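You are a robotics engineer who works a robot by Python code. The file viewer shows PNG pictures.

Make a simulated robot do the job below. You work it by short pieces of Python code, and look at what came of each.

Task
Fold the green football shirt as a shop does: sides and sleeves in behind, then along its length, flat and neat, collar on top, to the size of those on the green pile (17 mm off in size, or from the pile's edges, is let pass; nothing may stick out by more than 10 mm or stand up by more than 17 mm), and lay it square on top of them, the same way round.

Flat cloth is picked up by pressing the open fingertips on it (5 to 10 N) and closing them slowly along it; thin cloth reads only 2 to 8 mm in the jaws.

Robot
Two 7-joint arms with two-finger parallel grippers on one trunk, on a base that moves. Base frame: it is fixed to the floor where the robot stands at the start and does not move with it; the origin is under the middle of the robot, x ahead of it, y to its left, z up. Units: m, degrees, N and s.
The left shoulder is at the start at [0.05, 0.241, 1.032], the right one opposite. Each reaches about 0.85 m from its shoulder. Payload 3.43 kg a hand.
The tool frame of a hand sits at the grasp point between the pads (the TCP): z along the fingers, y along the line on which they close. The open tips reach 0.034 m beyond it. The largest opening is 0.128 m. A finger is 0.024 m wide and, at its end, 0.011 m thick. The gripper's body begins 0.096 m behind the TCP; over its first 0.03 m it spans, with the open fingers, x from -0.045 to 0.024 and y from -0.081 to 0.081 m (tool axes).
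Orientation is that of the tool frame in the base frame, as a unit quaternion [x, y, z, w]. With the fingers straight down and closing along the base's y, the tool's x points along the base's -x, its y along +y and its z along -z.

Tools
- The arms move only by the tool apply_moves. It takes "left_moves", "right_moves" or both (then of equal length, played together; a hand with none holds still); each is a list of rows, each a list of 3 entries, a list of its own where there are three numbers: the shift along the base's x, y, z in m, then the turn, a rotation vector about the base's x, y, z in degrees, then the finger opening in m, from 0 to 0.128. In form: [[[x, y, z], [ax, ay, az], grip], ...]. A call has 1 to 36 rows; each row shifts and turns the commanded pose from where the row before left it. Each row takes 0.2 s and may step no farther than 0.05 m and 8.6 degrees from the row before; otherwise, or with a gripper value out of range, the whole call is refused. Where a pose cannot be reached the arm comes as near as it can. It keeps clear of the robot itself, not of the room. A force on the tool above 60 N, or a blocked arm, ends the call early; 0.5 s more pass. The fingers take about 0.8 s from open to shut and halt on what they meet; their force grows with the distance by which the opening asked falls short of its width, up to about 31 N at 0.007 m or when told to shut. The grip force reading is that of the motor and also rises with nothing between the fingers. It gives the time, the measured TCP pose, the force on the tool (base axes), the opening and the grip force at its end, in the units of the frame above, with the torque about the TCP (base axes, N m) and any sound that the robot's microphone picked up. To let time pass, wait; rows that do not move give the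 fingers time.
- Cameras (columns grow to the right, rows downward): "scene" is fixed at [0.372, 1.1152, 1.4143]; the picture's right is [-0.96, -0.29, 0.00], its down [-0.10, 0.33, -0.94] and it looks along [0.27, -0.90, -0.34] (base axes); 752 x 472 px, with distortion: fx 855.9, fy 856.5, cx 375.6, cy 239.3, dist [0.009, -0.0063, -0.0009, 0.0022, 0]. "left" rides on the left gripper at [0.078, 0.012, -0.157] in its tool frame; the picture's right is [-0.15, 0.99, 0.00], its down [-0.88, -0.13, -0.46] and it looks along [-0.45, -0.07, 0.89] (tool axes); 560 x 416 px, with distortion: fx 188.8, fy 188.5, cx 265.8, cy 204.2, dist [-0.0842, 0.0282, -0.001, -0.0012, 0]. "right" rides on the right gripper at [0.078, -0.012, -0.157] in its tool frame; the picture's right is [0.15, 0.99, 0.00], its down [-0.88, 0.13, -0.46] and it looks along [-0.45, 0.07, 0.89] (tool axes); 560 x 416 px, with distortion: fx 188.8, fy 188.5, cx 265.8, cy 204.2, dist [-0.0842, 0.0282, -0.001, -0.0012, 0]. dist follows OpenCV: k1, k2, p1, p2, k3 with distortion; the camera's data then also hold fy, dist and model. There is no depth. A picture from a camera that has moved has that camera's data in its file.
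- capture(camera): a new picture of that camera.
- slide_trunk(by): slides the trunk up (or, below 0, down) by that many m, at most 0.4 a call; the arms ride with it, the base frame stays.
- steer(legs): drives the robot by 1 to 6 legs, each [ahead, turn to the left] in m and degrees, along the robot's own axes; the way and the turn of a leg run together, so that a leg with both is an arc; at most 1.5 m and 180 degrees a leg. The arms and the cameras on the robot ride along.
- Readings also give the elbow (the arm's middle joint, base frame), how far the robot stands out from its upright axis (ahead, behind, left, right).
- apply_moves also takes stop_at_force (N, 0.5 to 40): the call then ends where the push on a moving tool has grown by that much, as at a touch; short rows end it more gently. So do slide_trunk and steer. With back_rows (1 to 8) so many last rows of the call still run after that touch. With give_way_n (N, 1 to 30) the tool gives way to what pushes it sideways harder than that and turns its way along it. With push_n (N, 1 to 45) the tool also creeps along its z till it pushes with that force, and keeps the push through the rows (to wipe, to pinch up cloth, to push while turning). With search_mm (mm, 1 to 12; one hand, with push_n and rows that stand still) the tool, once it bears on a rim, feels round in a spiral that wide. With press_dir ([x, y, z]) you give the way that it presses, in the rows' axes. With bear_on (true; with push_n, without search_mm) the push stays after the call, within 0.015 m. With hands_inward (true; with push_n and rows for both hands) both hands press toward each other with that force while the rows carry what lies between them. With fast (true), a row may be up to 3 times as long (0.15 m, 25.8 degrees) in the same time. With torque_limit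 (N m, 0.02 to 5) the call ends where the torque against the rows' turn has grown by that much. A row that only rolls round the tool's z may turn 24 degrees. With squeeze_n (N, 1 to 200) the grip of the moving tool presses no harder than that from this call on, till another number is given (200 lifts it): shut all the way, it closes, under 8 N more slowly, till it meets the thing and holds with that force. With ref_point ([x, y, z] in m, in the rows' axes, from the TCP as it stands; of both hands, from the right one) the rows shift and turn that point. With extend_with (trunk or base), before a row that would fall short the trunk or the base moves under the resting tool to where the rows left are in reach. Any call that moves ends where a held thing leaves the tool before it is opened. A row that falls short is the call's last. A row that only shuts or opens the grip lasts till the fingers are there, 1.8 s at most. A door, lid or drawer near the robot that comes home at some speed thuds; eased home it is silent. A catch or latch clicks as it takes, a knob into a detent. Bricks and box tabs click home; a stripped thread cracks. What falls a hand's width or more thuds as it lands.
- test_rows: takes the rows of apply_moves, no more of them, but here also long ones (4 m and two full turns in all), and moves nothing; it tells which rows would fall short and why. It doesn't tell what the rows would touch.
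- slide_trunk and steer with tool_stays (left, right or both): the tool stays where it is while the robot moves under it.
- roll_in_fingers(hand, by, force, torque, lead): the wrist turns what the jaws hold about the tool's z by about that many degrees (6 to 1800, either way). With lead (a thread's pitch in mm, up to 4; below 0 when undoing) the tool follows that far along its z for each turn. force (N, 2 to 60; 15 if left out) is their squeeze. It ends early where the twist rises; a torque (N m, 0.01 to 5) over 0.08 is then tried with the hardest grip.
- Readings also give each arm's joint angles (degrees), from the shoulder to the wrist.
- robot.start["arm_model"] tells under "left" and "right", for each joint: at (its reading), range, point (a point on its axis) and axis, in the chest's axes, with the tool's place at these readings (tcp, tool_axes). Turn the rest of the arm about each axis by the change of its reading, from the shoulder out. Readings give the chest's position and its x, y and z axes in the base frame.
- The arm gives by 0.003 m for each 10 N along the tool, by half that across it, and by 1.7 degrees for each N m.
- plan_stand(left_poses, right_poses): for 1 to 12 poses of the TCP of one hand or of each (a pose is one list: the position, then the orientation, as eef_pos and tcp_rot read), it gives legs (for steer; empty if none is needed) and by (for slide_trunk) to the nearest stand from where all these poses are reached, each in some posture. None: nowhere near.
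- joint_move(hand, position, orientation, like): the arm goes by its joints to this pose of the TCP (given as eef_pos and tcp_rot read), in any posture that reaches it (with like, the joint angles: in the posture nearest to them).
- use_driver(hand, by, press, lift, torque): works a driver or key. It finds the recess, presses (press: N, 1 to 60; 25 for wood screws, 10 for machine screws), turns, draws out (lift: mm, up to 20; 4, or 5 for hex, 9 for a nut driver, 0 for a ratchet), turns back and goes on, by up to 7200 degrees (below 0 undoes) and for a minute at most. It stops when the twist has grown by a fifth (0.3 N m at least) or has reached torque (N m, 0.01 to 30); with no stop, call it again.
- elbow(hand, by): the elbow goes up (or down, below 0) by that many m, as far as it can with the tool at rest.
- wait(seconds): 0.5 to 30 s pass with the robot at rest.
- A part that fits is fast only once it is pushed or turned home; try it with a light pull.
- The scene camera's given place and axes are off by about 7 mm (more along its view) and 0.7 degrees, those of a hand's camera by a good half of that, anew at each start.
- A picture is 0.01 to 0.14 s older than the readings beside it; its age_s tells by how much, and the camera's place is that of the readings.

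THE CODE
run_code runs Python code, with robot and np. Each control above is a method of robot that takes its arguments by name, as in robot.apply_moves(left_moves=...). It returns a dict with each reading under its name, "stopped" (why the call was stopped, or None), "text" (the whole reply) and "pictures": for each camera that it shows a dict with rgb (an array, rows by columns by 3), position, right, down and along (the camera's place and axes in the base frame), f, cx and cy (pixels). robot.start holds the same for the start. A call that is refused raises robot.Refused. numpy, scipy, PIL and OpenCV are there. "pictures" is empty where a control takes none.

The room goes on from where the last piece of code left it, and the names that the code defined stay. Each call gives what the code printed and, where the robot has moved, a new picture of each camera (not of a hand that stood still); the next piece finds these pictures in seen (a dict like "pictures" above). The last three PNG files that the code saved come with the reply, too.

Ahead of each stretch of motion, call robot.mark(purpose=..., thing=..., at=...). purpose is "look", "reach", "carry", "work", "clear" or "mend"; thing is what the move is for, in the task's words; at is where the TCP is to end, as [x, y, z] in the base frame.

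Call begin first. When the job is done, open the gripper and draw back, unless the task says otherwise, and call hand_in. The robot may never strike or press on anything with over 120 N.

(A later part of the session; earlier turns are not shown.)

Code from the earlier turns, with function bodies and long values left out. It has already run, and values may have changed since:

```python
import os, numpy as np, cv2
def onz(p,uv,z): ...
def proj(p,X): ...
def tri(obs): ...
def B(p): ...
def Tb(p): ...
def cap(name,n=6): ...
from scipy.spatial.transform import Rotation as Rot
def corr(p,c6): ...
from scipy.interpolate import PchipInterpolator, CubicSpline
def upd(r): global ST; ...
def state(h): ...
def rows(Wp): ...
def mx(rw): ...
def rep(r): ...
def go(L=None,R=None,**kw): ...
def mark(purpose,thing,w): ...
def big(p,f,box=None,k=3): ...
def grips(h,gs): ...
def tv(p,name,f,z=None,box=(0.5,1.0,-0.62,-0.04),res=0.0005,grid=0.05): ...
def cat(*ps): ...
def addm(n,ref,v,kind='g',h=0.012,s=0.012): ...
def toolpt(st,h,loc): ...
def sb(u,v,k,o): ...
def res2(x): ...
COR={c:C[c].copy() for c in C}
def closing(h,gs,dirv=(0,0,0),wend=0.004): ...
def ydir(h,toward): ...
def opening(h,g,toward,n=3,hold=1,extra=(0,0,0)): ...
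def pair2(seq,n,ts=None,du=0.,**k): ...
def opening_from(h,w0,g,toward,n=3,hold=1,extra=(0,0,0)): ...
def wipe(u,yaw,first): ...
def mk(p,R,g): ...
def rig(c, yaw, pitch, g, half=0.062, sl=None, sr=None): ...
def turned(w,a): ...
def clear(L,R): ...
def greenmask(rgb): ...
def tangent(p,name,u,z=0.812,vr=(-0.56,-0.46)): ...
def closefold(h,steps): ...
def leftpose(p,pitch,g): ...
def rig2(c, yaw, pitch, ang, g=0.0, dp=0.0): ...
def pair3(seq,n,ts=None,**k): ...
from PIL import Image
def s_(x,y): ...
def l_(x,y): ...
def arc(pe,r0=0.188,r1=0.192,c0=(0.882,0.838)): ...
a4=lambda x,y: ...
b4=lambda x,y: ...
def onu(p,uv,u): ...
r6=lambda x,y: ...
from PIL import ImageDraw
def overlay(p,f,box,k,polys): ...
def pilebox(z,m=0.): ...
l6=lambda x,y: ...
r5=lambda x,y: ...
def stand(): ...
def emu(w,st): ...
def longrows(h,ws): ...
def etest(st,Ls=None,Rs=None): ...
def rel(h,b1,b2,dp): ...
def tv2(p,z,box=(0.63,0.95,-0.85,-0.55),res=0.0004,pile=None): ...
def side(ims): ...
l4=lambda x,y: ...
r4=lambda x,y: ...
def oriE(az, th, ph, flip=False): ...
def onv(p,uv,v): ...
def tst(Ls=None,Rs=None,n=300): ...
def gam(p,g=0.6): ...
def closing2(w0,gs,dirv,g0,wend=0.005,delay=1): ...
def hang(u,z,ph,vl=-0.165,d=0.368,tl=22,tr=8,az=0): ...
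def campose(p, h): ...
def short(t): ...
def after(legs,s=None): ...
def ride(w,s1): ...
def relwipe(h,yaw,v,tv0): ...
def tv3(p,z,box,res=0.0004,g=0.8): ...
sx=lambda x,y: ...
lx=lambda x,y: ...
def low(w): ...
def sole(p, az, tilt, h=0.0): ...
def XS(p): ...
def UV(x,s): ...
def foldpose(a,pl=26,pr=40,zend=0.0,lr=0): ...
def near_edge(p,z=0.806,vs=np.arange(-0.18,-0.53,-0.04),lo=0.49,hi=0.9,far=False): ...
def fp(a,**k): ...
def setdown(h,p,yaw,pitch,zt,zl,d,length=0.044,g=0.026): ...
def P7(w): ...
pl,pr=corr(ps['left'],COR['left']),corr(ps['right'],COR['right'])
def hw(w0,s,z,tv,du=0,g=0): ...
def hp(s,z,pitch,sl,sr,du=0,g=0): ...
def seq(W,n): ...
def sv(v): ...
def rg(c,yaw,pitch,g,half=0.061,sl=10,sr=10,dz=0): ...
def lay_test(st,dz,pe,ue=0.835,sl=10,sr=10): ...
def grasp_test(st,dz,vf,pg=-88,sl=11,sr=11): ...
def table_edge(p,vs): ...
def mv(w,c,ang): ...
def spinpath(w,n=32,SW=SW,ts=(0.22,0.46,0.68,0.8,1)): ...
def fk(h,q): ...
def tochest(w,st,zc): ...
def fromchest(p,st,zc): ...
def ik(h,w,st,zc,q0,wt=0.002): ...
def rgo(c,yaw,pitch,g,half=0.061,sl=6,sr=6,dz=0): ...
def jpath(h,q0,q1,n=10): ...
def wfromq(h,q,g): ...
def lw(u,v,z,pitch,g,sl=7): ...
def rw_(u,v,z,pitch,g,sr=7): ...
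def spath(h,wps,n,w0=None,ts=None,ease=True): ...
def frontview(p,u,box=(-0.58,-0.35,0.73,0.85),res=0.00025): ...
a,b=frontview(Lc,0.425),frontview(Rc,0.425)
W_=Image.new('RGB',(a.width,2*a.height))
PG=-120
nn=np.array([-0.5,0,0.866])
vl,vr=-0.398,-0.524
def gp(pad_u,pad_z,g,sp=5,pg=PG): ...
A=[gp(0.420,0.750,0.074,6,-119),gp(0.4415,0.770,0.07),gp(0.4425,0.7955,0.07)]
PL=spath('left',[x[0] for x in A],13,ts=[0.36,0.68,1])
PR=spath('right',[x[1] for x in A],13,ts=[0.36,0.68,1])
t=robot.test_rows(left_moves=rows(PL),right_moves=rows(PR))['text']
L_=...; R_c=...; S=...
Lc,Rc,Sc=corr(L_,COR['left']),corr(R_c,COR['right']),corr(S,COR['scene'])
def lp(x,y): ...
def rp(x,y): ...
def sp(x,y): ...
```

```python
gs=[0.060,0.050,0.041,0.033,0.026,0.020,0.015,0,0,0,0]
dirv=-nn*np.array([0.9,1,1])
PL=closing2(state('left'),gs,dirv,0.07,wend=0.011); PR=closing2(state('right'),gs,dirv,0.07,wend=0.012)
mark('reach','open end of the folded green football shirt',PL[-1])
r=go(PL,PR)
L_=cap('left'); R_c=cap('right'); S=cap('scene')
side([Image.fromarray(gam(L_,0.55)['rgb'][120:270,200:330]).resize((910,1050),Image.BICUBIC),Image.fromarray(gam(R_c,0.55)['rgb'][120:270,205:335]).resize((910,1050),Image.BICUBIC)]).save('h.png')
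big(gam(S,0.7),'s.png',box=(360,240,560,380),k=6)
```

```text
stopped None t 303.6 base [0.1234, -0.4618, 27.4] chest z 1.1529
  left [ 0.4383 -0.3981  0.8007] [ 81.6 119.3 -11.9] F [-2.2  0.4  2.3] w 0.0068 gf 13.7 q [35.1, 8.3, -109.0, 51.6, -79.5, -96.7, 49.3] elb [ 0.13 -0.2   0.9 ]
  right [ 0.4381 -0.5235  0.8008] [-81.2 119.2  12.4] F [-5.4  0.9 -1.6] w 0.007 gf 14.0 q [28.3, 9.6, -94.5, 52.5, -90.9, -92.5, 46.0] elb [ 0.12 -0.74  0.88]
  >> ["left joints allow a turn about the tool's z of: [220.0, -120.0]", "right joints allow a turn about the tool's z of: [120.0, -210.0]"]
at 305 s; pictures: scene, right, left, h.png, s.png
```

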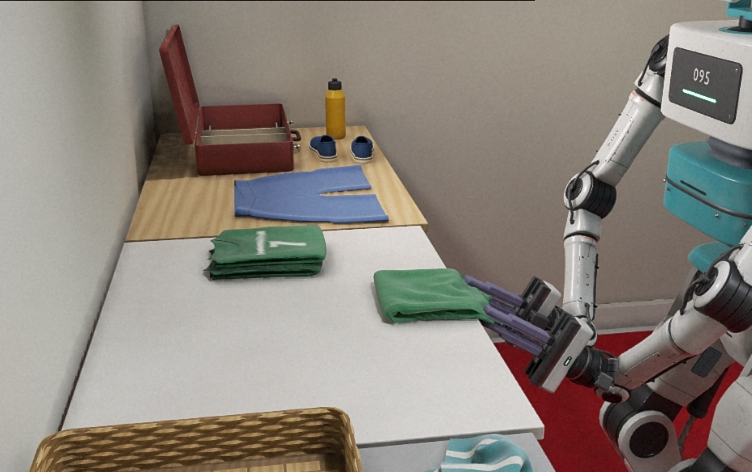

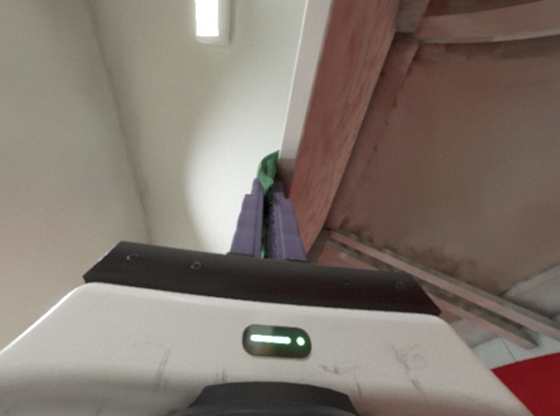

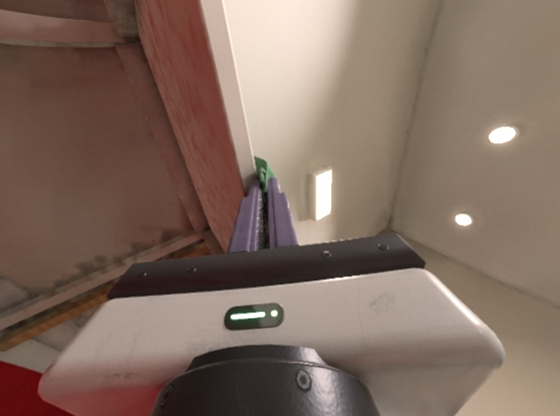

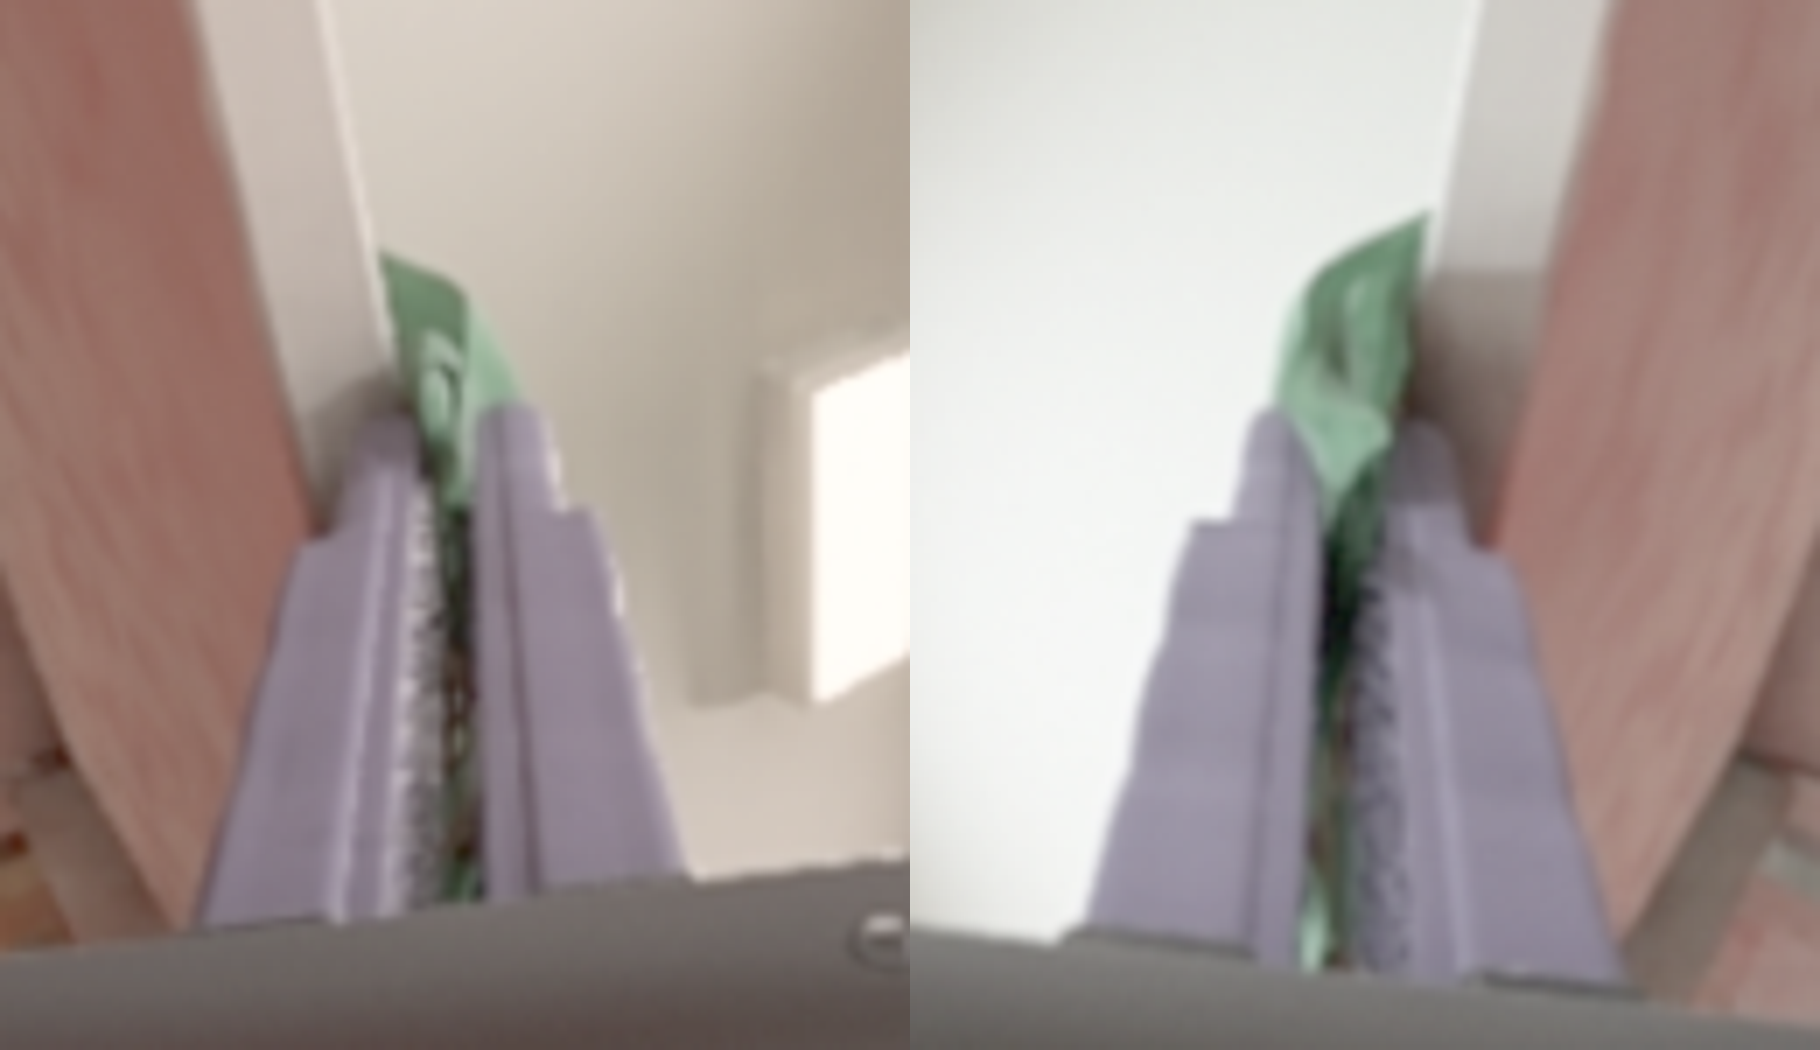

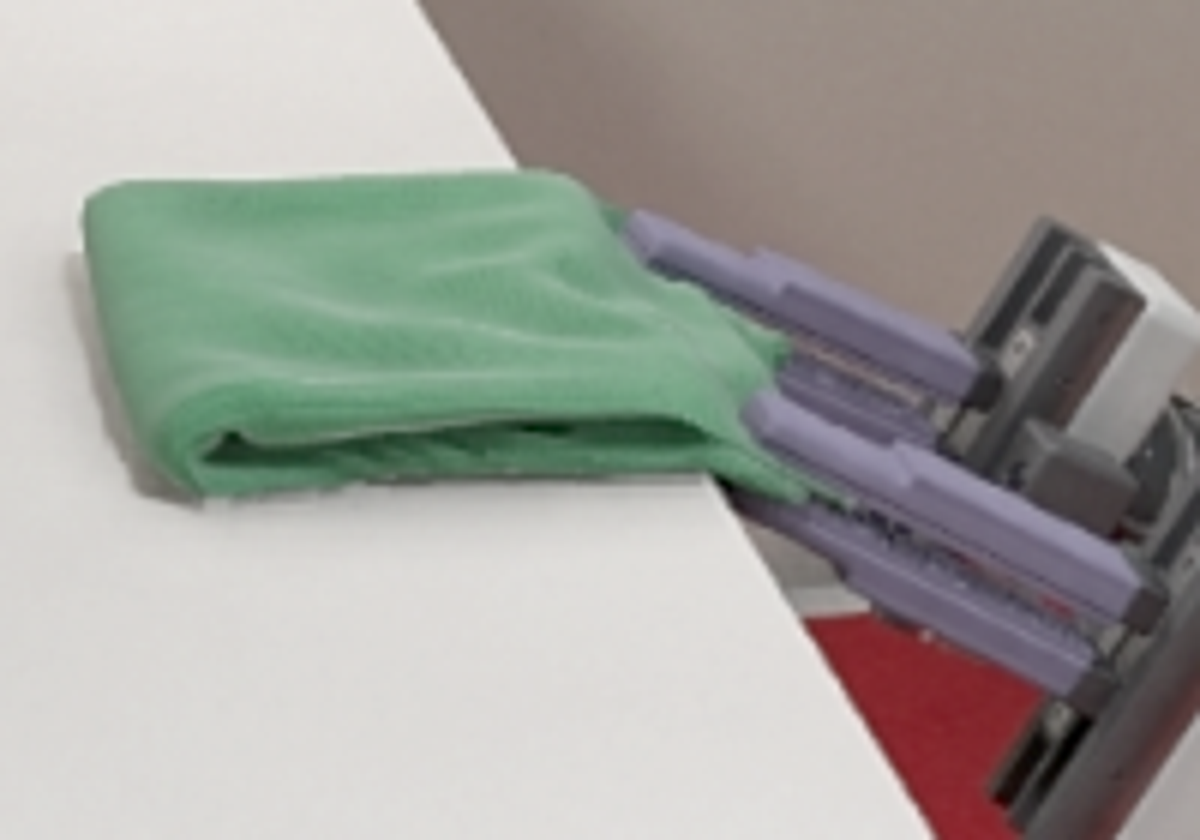

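```python
for z in (0.08,0.12):
    print('wheels',z,np.round(onz(pr,(130+562/4,188/4),z)[0],3),np.round(onz(pl,(90+692/4,268/4),z)[0],3))
for nm,px,v in [('plate far front',(546,265),-0.58),('plate near front',(606,330),-0.35),('far thigh',(513,360),-0.58),('far thigh top',(527,333),-0.58),('belly front low',(512,222),-0.52),('belly bottom near',(560,260),-0.33)]:
    X=onv(Sc,px,v); print(nm,np.round(X-[0.2124,0,0],3))
for nm,px,v in [('knee front',(600,410),-0.35),('thigh',(640,375),-0.35),('thigh2',(662,315),-0.35)]:
    X=onv(Sc,px,v); print(nm,np.round(X-[-0.085,0,0],3))
s0=stand(); print(s0)
from scipy.optimize import fsolve
for tgt in [(0.315,-0.525,-10)]:
    f=lambda x: after([[x[0],x[1]],[x[0],x[2]]])-np.array(tgt)
    x=fsolve(f,[0.2,-15,5]); print(x)
for t in (-12,-14,-16): print(t,after([[0.405,t]]))
```

```text
wheels 0.08 [ 0.03  -0.221  0.08 ] [0.029 0.221 0.08 ]
wheels 0.12 [ 0.039 -0.22   0.12 ] [0.036 0.22  0.12 ]
plate far front [ 0.053 -0.58   0.8  ]
plate near front [ 0.032 -0.35   0.777]
far thigh [ 0.107 -0.58   0.604]
far thigh top [ 0.082 -0.58   0.661]
belly front low [ 0.145 -0.52   0.912]
belly bottom near [ 0.128 -0.33   0.915]
knee front [ 0.325 -0.35   0.625]
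thigh [ 0.26  -0.35   0.686]
thigh2 [ 0.233 -0.35   0.796]
[-0.0858 -0.4702  2.1   ]
[  0.2028 -13.7028   1.6028]
-12 [ 0.3175 -0.4977 -9.9   ]
-14 [  0.3167  -0.5047 -11.9   ]
-16 [  0.3158  -0.5117 -13.9   ]
at 305 s; pictures: none, as the robot has not moved
```

```python
ST1=np.array([0.335,-0.535,-9.0])
x=fsolve(lambda x: after([[x[0],x[1]],[x[0],x[2]]])-ST1,[0.2,-15,5]); LEGS=[[float(x[0]),float(x[1])],[float(x[0]),float(x[2])]]; print(LEGS)
l0,r0=state('left'),state('right'); HALF=np.linalg.norm((l0-r0)[:3])/2; cc=(l0+r0)[:3]/2; print(cc,HALF)
def G2(c,yaw,pitch,g=0,sp=5,half=None): return rgo(c,yaw,pitch,g,half=HALF if half is None else half,sl=sp,sr=sp)
def back(c,yaw):
    s0=stand(); d=s0[2]-ST1[2]
    return Rot.from_euler('z',d,degrees=True).apply(np.array(c)-[ST1[0],ST1[1],0])+[s0[0],s0[1],0], yaw+d
ch,yh=back((0.69,-0.695,1.055),88.7); print(ch,yh)
W=[((0.437,-0.461,0.832),90,-104),((0.428,-0.465,0.89),90.5,-74),((0.395,-0.485,0.975),93,-42),((0.345,-0.525,1.035),97,-22),(ch,yh,-12)]
A=[G2(*w) for w in W]
PL=spath('left',[a[0] for a in A],28); PR=spath('right',[a[1] for a in A],28)
print(mx(rows(PL)),mx(rows(PR)),clear(PL,PR),np.round(np.linalg.norm((PL-PR)[:,:3],axis=1),4)[[0,5,10,15,20,28]])
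print(robot.test_rows(left_moves=rows(PL),right_moves=rows(PR))['text'][:500])
for pe in (30,25,20):
    W2=[((0.68,-0.695,1.01),-5),((0.77,-0.697,0.97),pe*0.5),((0.845,-0.698,0.875),pe),((0.88,-0.70,0.875),pe-10)]
    A2=[G2(c,88.7,p) for c,p in W2]
    Ls=[a[0] for a in A]+[emu(a[0],ST1) for a in A2]; Rs=[a[1] for a in A]+[emu(a[1],ST1) for a in A2]
    print(pe,short(tst(Ls,Rs,900)))
```

```text
[[0.21350895432768374, -16.13982670950255], [0.21350895432768374, 5.039826709502553]]
[ 0.4382 -0.4608  0.8007] 0.062724797949876
[ 0.2934 -0.5589  1.055 ] 99.8
(np.float64(0.0153), np.float64(5.99)) (np.float64(0.0149), np.float64(5.82)) 0.05277801412140774 [0.1254 0.1254 0.1251 0.1245 0.1239 0.1254]
every row is in reach
30 left hand would fall short: row 8, 9 (row 8: the arm is stretched; short by 0.031 m and 4.0 degrees | right hand would fall short: row 8, 9 (row 8: joint 6 at its end (1 is at the shoulder); short by 0.022 m and 3.0 degree
25 left hand would fall short: row 8, 9 (row 8: the arm is stretched; short by 0.011 m and 1.0 degrees
20 every row is in reach
at 308 s; pictures: scene
```

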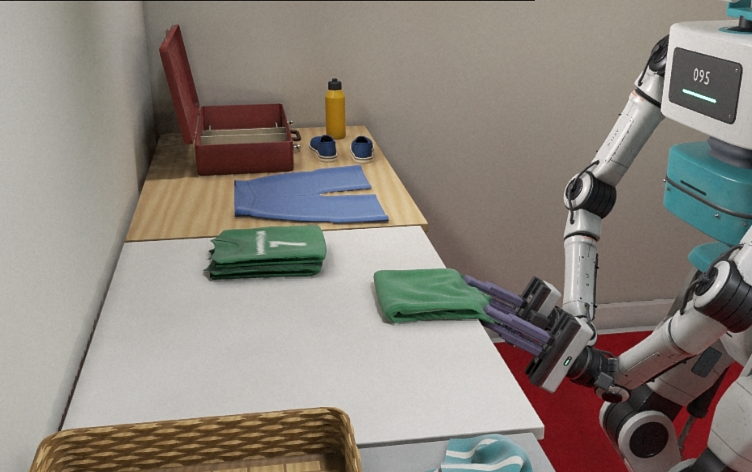

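```python
def rpath(K,n,ts=None,sp=5,ease=True):
    # K rows: u,v,z,yaw,pitch,g,half (first row = where the pair stands)
    K=np.array(K,float)
    if ts is None:
        d=np.linalg.norm(np.diff(K[:,:3],axis=0),axis=1)+1e-4+0.0015*np.abs(np.diff(K[:,4])); ts=np.r_[0,np.cumsum(d)]/d.sum()
    else: ts=np.r_[0,ts]/ts[-1]
    f=PchipInterpolator(ts,K,axis=0); t=np.linspace(0,1,n+1)
    if ease:
        a=min(0.35,3./n); tt=np.linspace(0,1,2001); v=np.minimum(1,np.minimum(tt,1-tt)/a); s=np.cumsum(v); s=(s-s[0])/(s[-1]-s[0]); t=np.interp(t,tt,s)
    A=[G2(k[:3],k[3],k[4],k[5],sp,k[6]) for k in f(t)]
    return np.array([a[0] for a in A]),np.array([a[1] for a in A])
K=[[*cc,90,-120,0,HALF]]+[[*c,y,p,0,HALF] for c,y,p in W]
PL,PR=rpath(K,26)
t=robot.test_rows(left_moves=rows(PL),right_moves=rows(PR))['text']; print(t[:300],mx(rows(PL)))
if t.startswith('every'):
    mark('carry','folded green football shirt',PL[-1])
    r=go(PL,PR)
    L_=cap('left',3); R_c=cap('right',3); S=cap('scene',3)
    side([Image.fromarray(gam(L_,0.55)['rgb'][120:270,200:330]).resize((780,900),Image.BICUBIC),Image.fromarray(gam(R_c,0.55)['rgb'][120:270,205:335]).resize((780,900),Image.BICUBIC)]).save('h.png')
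    big(gam(S,0.7),'s.png',box=(480,80,620,260),k=6)
```

```text
every row is in reach (np.float64(0.0173), np.float64(6.49))
stopped None t 316.2 base [0.1234, -0.4618, 27.4] chest z 1.1525
  left [ 0.2832 -0.4971  1.0543] [99.3 13.  -2.6] F [-1.4  0.9 -0.4] w 0.0065 gf 12.5 q [105.1, 8.0, -73.2, 104.6, 96.3, -103.0, 15.5] elb [ 0.25 -0.2   1.24]
  right [ 0.3041 -0.6203  1.055 ] [-79.8  10.7   6.9] F [ 1.  -0.7  0.4] w 0.007 gf 13.3 q [92.8, 45.0, -58.0, 121.3, 100.6, -109.1, -20.3] elb [ 0.21 -0.91  1.17]
  >> ["left joints allow a turn about the tool's z of: [180.0, -160.0]", "right joints allow a turn about the tool's z of: [190.0, -150.0]"]
at 317 s; pictures: scene, right, left, h.png, s.png
```

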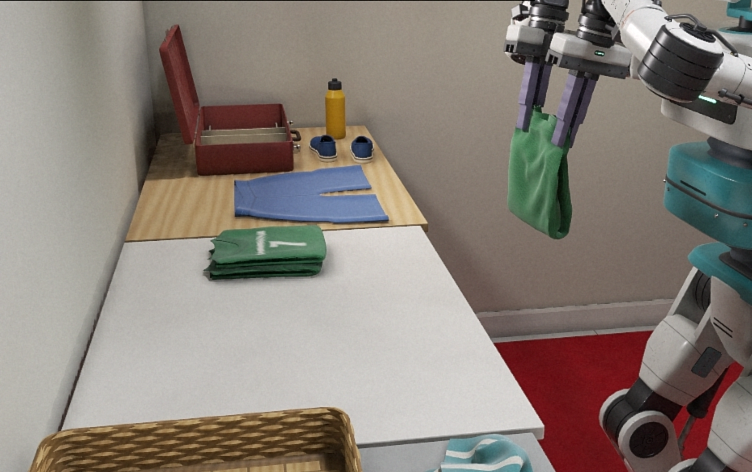

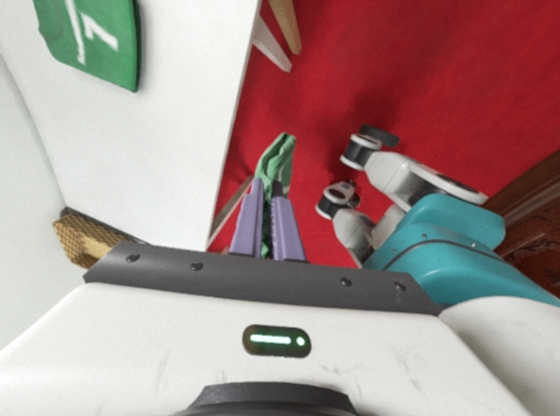

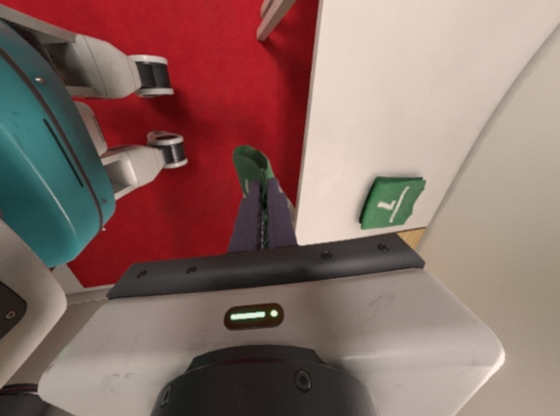

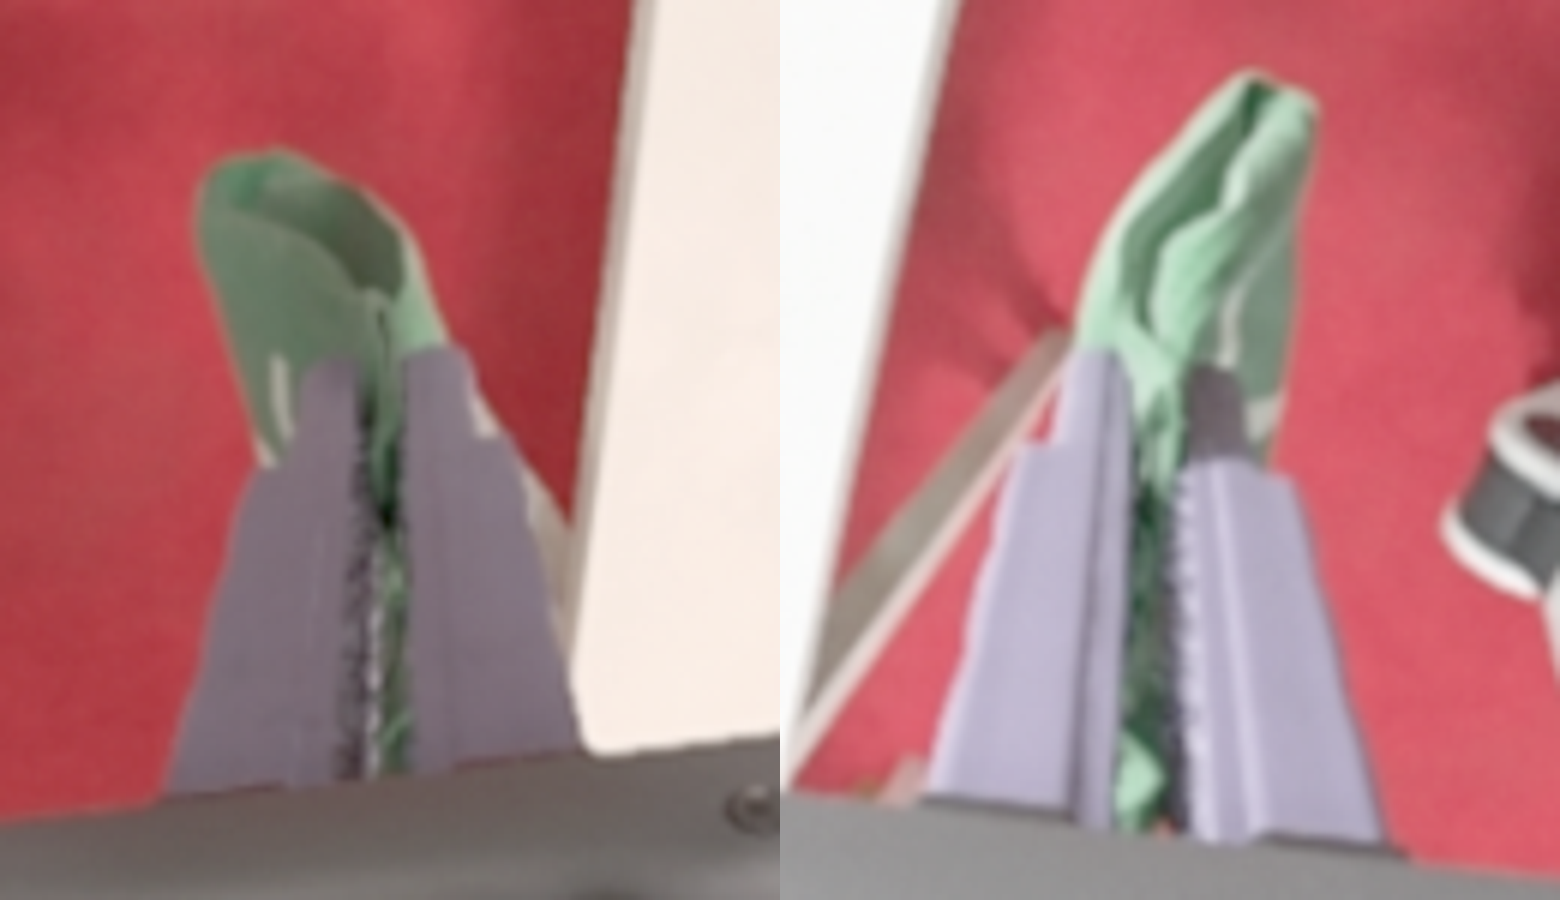

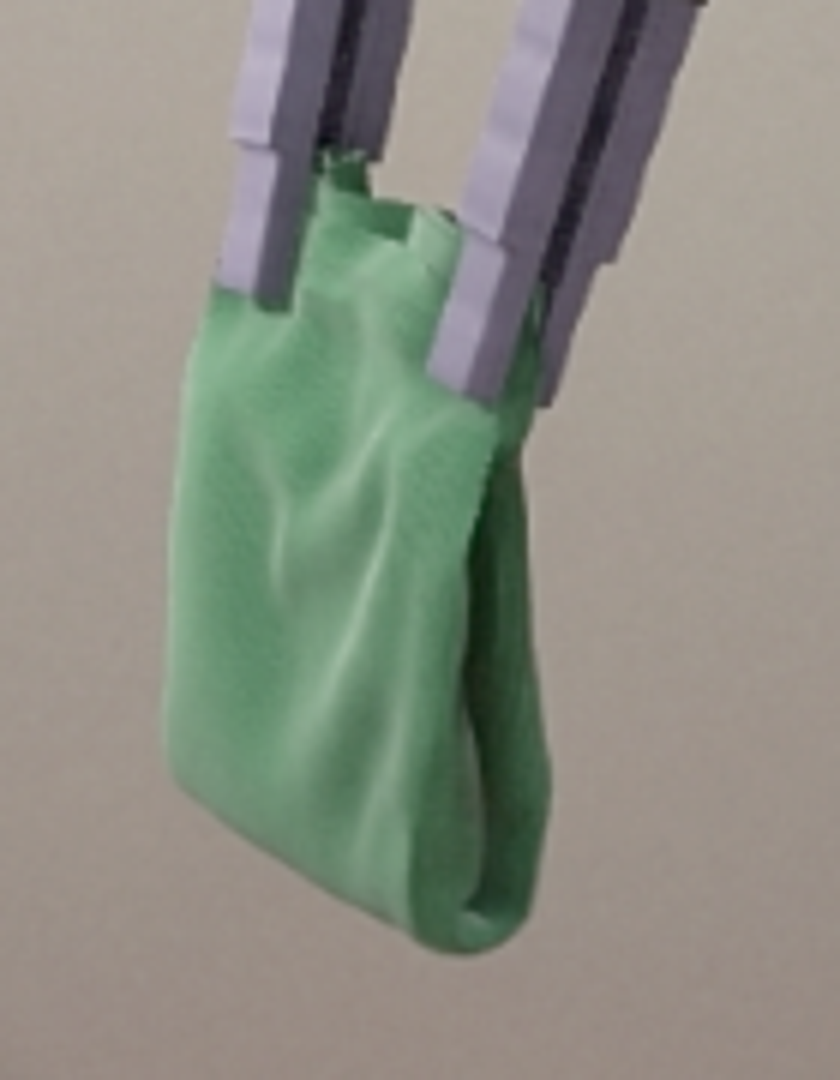

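```python
x=fsolve(lambda x: after([[x[0],x[1]],[x[0],x[2]]])-ST1,[0.2,-15,5]); LEGS=[[float(x[0]),float(x[1])],[float(x[0]),float(x[2])]]
mark('carry','folded green football shirt',ride(state('left'),ST1))
r=robot.steer(legs=LEGS); upd(r); rep(r); print(stand())
L_=cap('left',3); R_c=cap('right',3); S=cap('scene',3)
side([Image.fromarray(gam(L_,0.6)['rgb'][80:270,190:420]).resize((920,760),Image.BICUBIC),Image.fromarray(gam(R_c,0.6)['rgb'][80:270,110:340]).resize((920,760),Image.BICUBIC)]).save('h.png')
big(gam(S,0.7),'s.png',box=(190,80,370,300),k=5)
```

```text
stopped stopped in leg 2: the robot was blocked (the scanner: something stands in the base's way); the commanded pose is now the measured one t 324.1 base [0.5129, -0.3484, 16.0] chest z 1.1526
  left [ 0.672  -0.6316  1.0545] [87.9 12.2 -5.1] F [-1.1 -0.6  0.3] w 0.0065 gf 12.1 q [105.1, 8.0, -73.1, 104.7, 96.2, -103.1, 15.5] elb [ 0.7  -0.33  1.24]
  right [ 0.6682 -0.757   1.0548] [-91.1  12.2   4.6] F [ 0.2  1.3 -0.2] w 0.007 gf 13.3 q [92.6, 45.3, -57.8, 121.7, 100.4, -108.9, -20.4] elb [ 0.52 -1.02  1.17]
  >> ['stops so far: 1', "stopped in leg 2: the robot was blocked (the scanner: something stands in the base's way); the commanded pose is now the measured one"]
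[ 0.3148 -0.5342 -9.3   ]
at 324 s; pictures: scene, right, left, h.png, s.png
```

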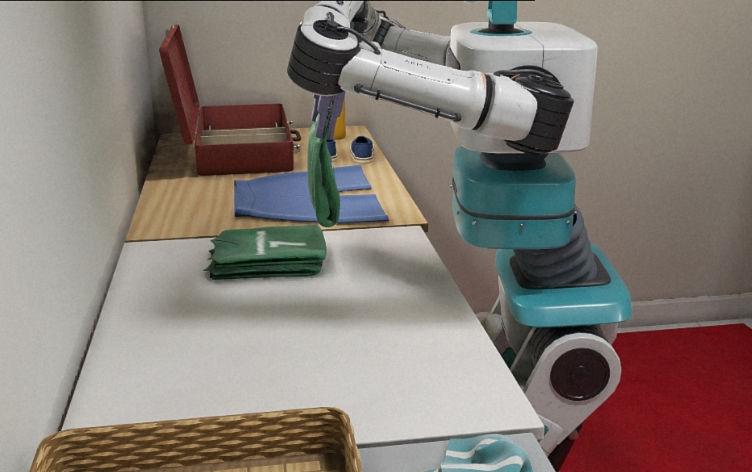

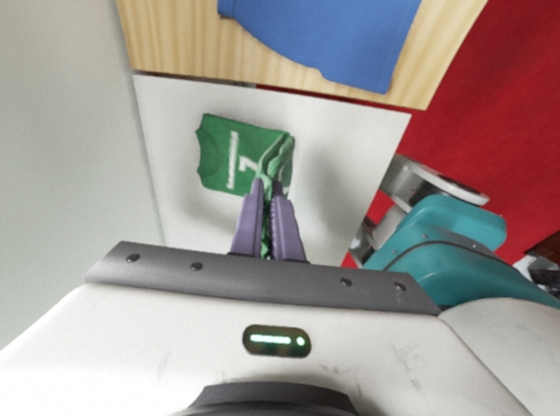

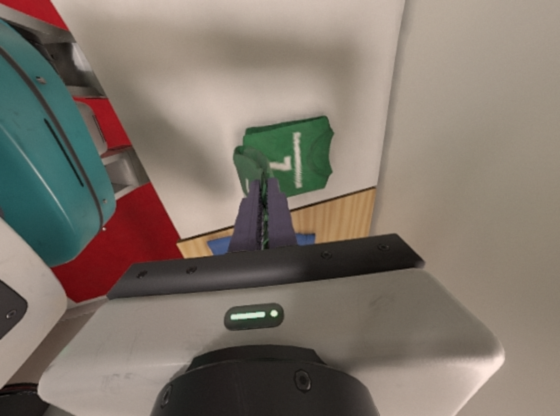

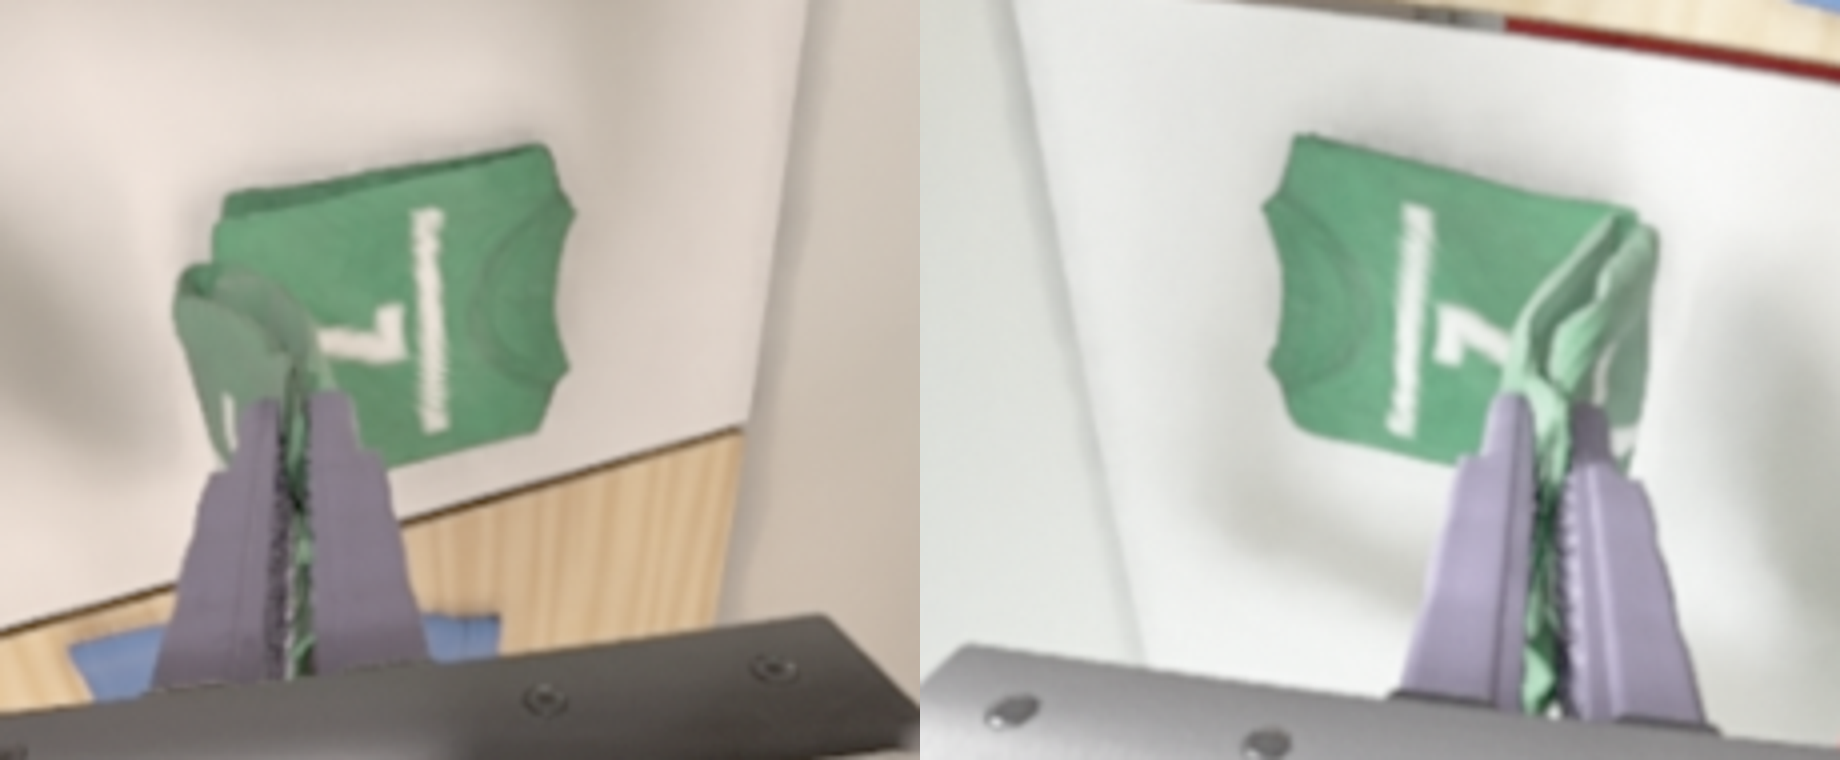

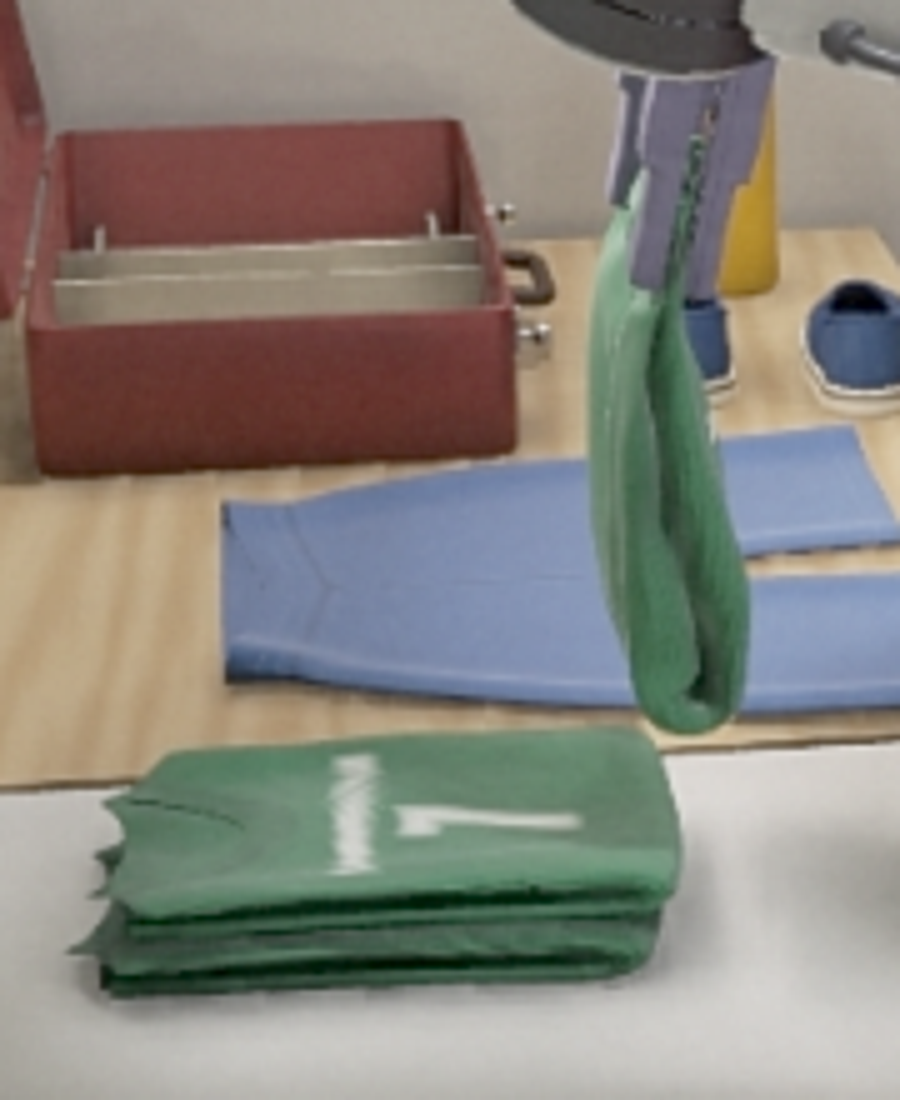

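```python
Lc,Rc,Sc=corr(L_,COR['left']),corr(R_c,COR['right']),corr(S,COR['scene'])
def lp(x,y): return (190+x/4-0.375,80+y/4-0.375)
def rp(x,y): return (110+(x-920)/4-0.375,80+y/4-0.375)
def sp(x,y): return (190+x/5-0.4,80+y/5-0.4)
for nm,obs in [('pile neck L',[(Lc,lp(576,212)),(Rc,rp(1267,366)),(Sc,sp(107,880))]),('pile neck R',[(Lc,lp(569,370)),(Rc,rp(1261,206)),(Sc,sp(105,801))]),('pile sh L',[(Lc,lp(548,150)),(Rc,rp(1297,428)),(Sc,sp(135,918))]),('pile sh R',[(Lc,lp(538,430)),(Rc,rp(1295,137)),(Sc,sp(165,755))]),('fold L',[(Lc,lp(196,268)),(Sc,sp(692,728))])]:
    X,e=tri(obs); print(nm,np.round(Tb(X),4),e)
print('fold R on z', [np.round(Tb(onz(Rc,rp(1636,214),z)[0]),4) for z in (0.88,0.89)], 'fold L', [np.round(Tb(onz(Lc,lp(192,268),z)[0]),4) for z in (0.88,0.89)])
print(onv(Sc,sp(692,733),-0.617),onv(Sc,sp(635,680),-0.617),onv(Sc,sp(748,660),-0.617),onv(Sc,sp(657,290),-0.62))
side([tv2(gam(Lc,0.7),0.84,pile=pilebox(0)),tv2(gam(Rc,0.7),0.84,pile=pilebox(0))]).save('t.png')
```

```text
pile neck L [ 0.8862 -0.65    0.8345] [array([ 0.3, -0.1]), array([1.2, 0.1]), array([-1.1, -0.6])]
pile neck R [ 0.8867 -0.7498  0.8291] [array([ 0.8, -1. ]), array([ 1. , -0.8]), array([ 0.3, -0.8])]
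pile sh L [ 0.8713 -0.611   0.8334] [array([ 1. , -1.1]), array([ 0. , -0.8]), array([ 1.3, -0.2])]
pile sh R [ 0.8631 -0.7889  0.8311] [array([ 0.9, -0.3]), array([ 0.6, -0.3]), array([ 0.6, -0. ])]
fold L [ 0.6659 -0.6202  0.8895] [array([ 2.4, -0.2]), array([2.4, 0.1])]
fold R on z [array([ 0.6693, -0.7849,  0.88  ]), array([ 0.6684, -0.7867,  0.89  ])] fold L [array([ 0.6601, -0.6215,  0.88  ]), array([ 0.6597, -0.619 ,  0.89  ])]
[ 0.671 -0.617  0.889] [ 0.691 -0.617  0.911] [ 0.65  -0.617  0.916] [ 0.679 -0.62   1.053]
at 324 s; pictures: t.png
```

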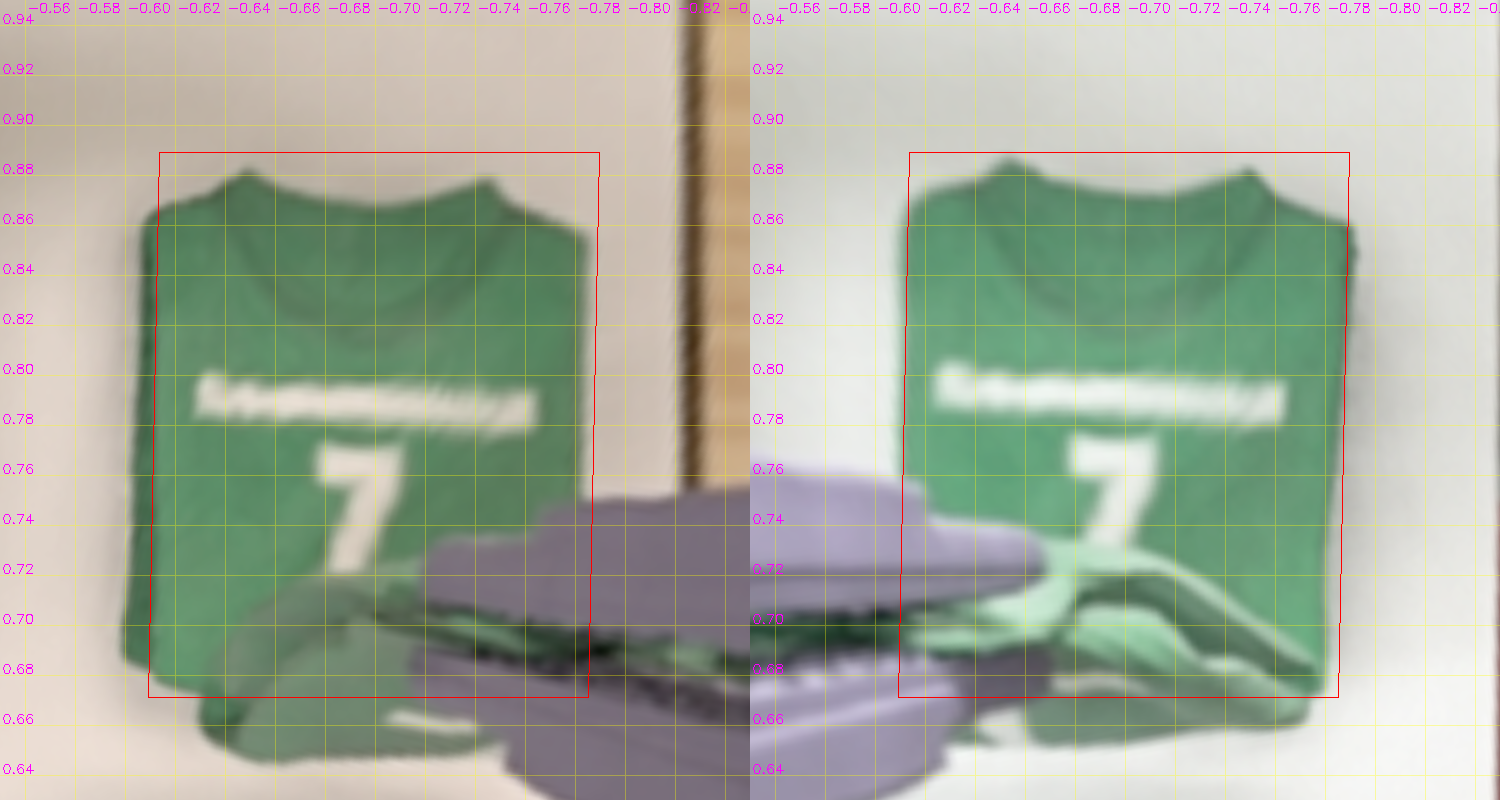

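```python
l0,r0=state('left'),state('right'); cc=(l0+r0)[:3]/2; y0=np.degrees(np.arctan2((l0-r0)[1],(l0-r0)[0])); print(cc,y0)
ARC=[(0.686,-0.689,1.008),(0.726,-0.691,0.993),(0.775,-0.694,0.966),(0.812,-0.696,0.925),(0.829,-0.697,0.889),(0.836,-0.6975,0.868)]
def trial(ps,n=30,sp=5):
    K=[[*cc,y0,-12,0,HALF]]+[[*c,87.6,p,0,HALF] for c,p in zip(ARC,ps)]
    PL,PR=rpath(K,n,sp=sp); return PL,PR,robot.test_rows(left_moves=rows(PL),right_moves=rows(PR))['text']
for ps in [(10,22,28,24,20,20),(8,18,24,22,20,19),(8,16,20,19,18,17),(5,12,16,16,16,15)]:
    print(ps,short(trial(ps)[2]))
```

```text
[ 0.6701 -0.6943  1.0546] 88.26368452972632
(10, 22, 28, 24, 20, 20) every row is in reach
(8, 18, 24, 22, 20, 19) every row is in reach
(8, 16, 20, 19, 18, 17) every row is in reach
(5, 12, 16, 16, 16, 15) every row is in reach
at 324 s; pictures: scene
```

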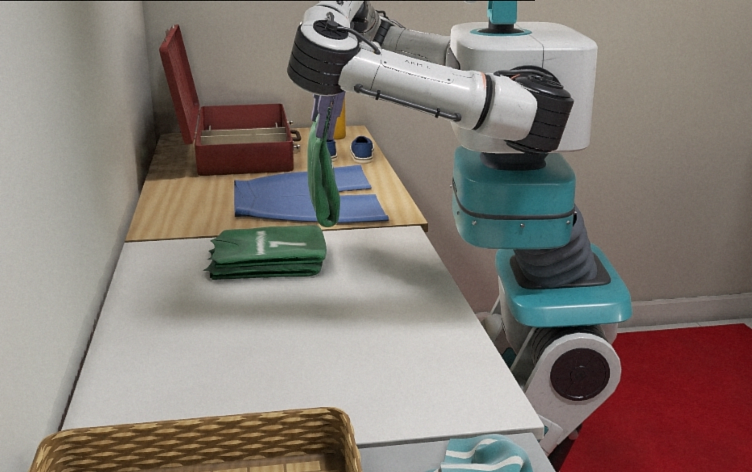

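```python
ps=(10,22,28,24,20,20)
K=[[*cc,y0,-12,0,HALF],[0.681,-0.690,1.03,88,1,0,HALF]]+[[*c,87.6,p,0,HALF] for c,p in zip(ARC[:3],ps[:3])]
PL,PR=rpath(K,22)
t=robot.test_rows(left_moves=rows(PL),right_moves=rows(PR))['text']; print(t[:300],mx(rows(PL)))
if t.startswith('every'):
    mark('carry','folded green football shirt: lay it on the green pile',G2(ARC[-1],87.6,20)[0])
    r=go(PL,PR)
    L_=cap('left',3); R_c=cap('right',3); S=cap('scene',3)
    Lc,Rc,Sc=corr(L_,COR['left']),corr(R_c,COR['right']),corr(S,COR['scene'])
    side([Image.fromarray(gam(L_,0.6)['rgb'][80:270,190:420]).resize((920,760),Image.BICUBIC),Image.fromarray(gam(R_c,0.6)['rgb'][80:270,110:340]).resize((920,760),Image.BICUBIC)]).save('h.png')
    big(gam(S,0.7),'s.png',box=(190,130,370,300),k=6)
```

```text
every row is in reach (np.float64(0.0103), np.float64(3.06))
stopped None t 329.4 base [0.5129, -0.3484, 16.0] chest z 1.1531
  left [ 0.7774 -0.6316  0.9659] [ 88.9 -27.8  -3.7] F [-1.4 -1.   0.8] w 0.0065 gf 12.2 q [91.7, -4.0, -79.2, 37.8, 107.9, -111.3, -33.7] elb [ 0.7  -0.4   1.17]
  right [ 0.7724 -0.7564  0.9664] [-93.5 -27.5   6.3] F [-0.6  1.2  1. ] w 0.007 gf 13.0 q [99.4, 13.6, -100.8, 46.8, 120.0, -112.6, -60.0] elb [ 0.61 -0.88  1.2 ]
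  >> ["left joints allow a turn about the tool's z of: [140.0, -210.0]", "right joints allow a turn about the tool's z of: [240.0, -110.0]", 'stops so far: 1']
at 330 s; pictures: scene, right, left, h.png, s.png
```

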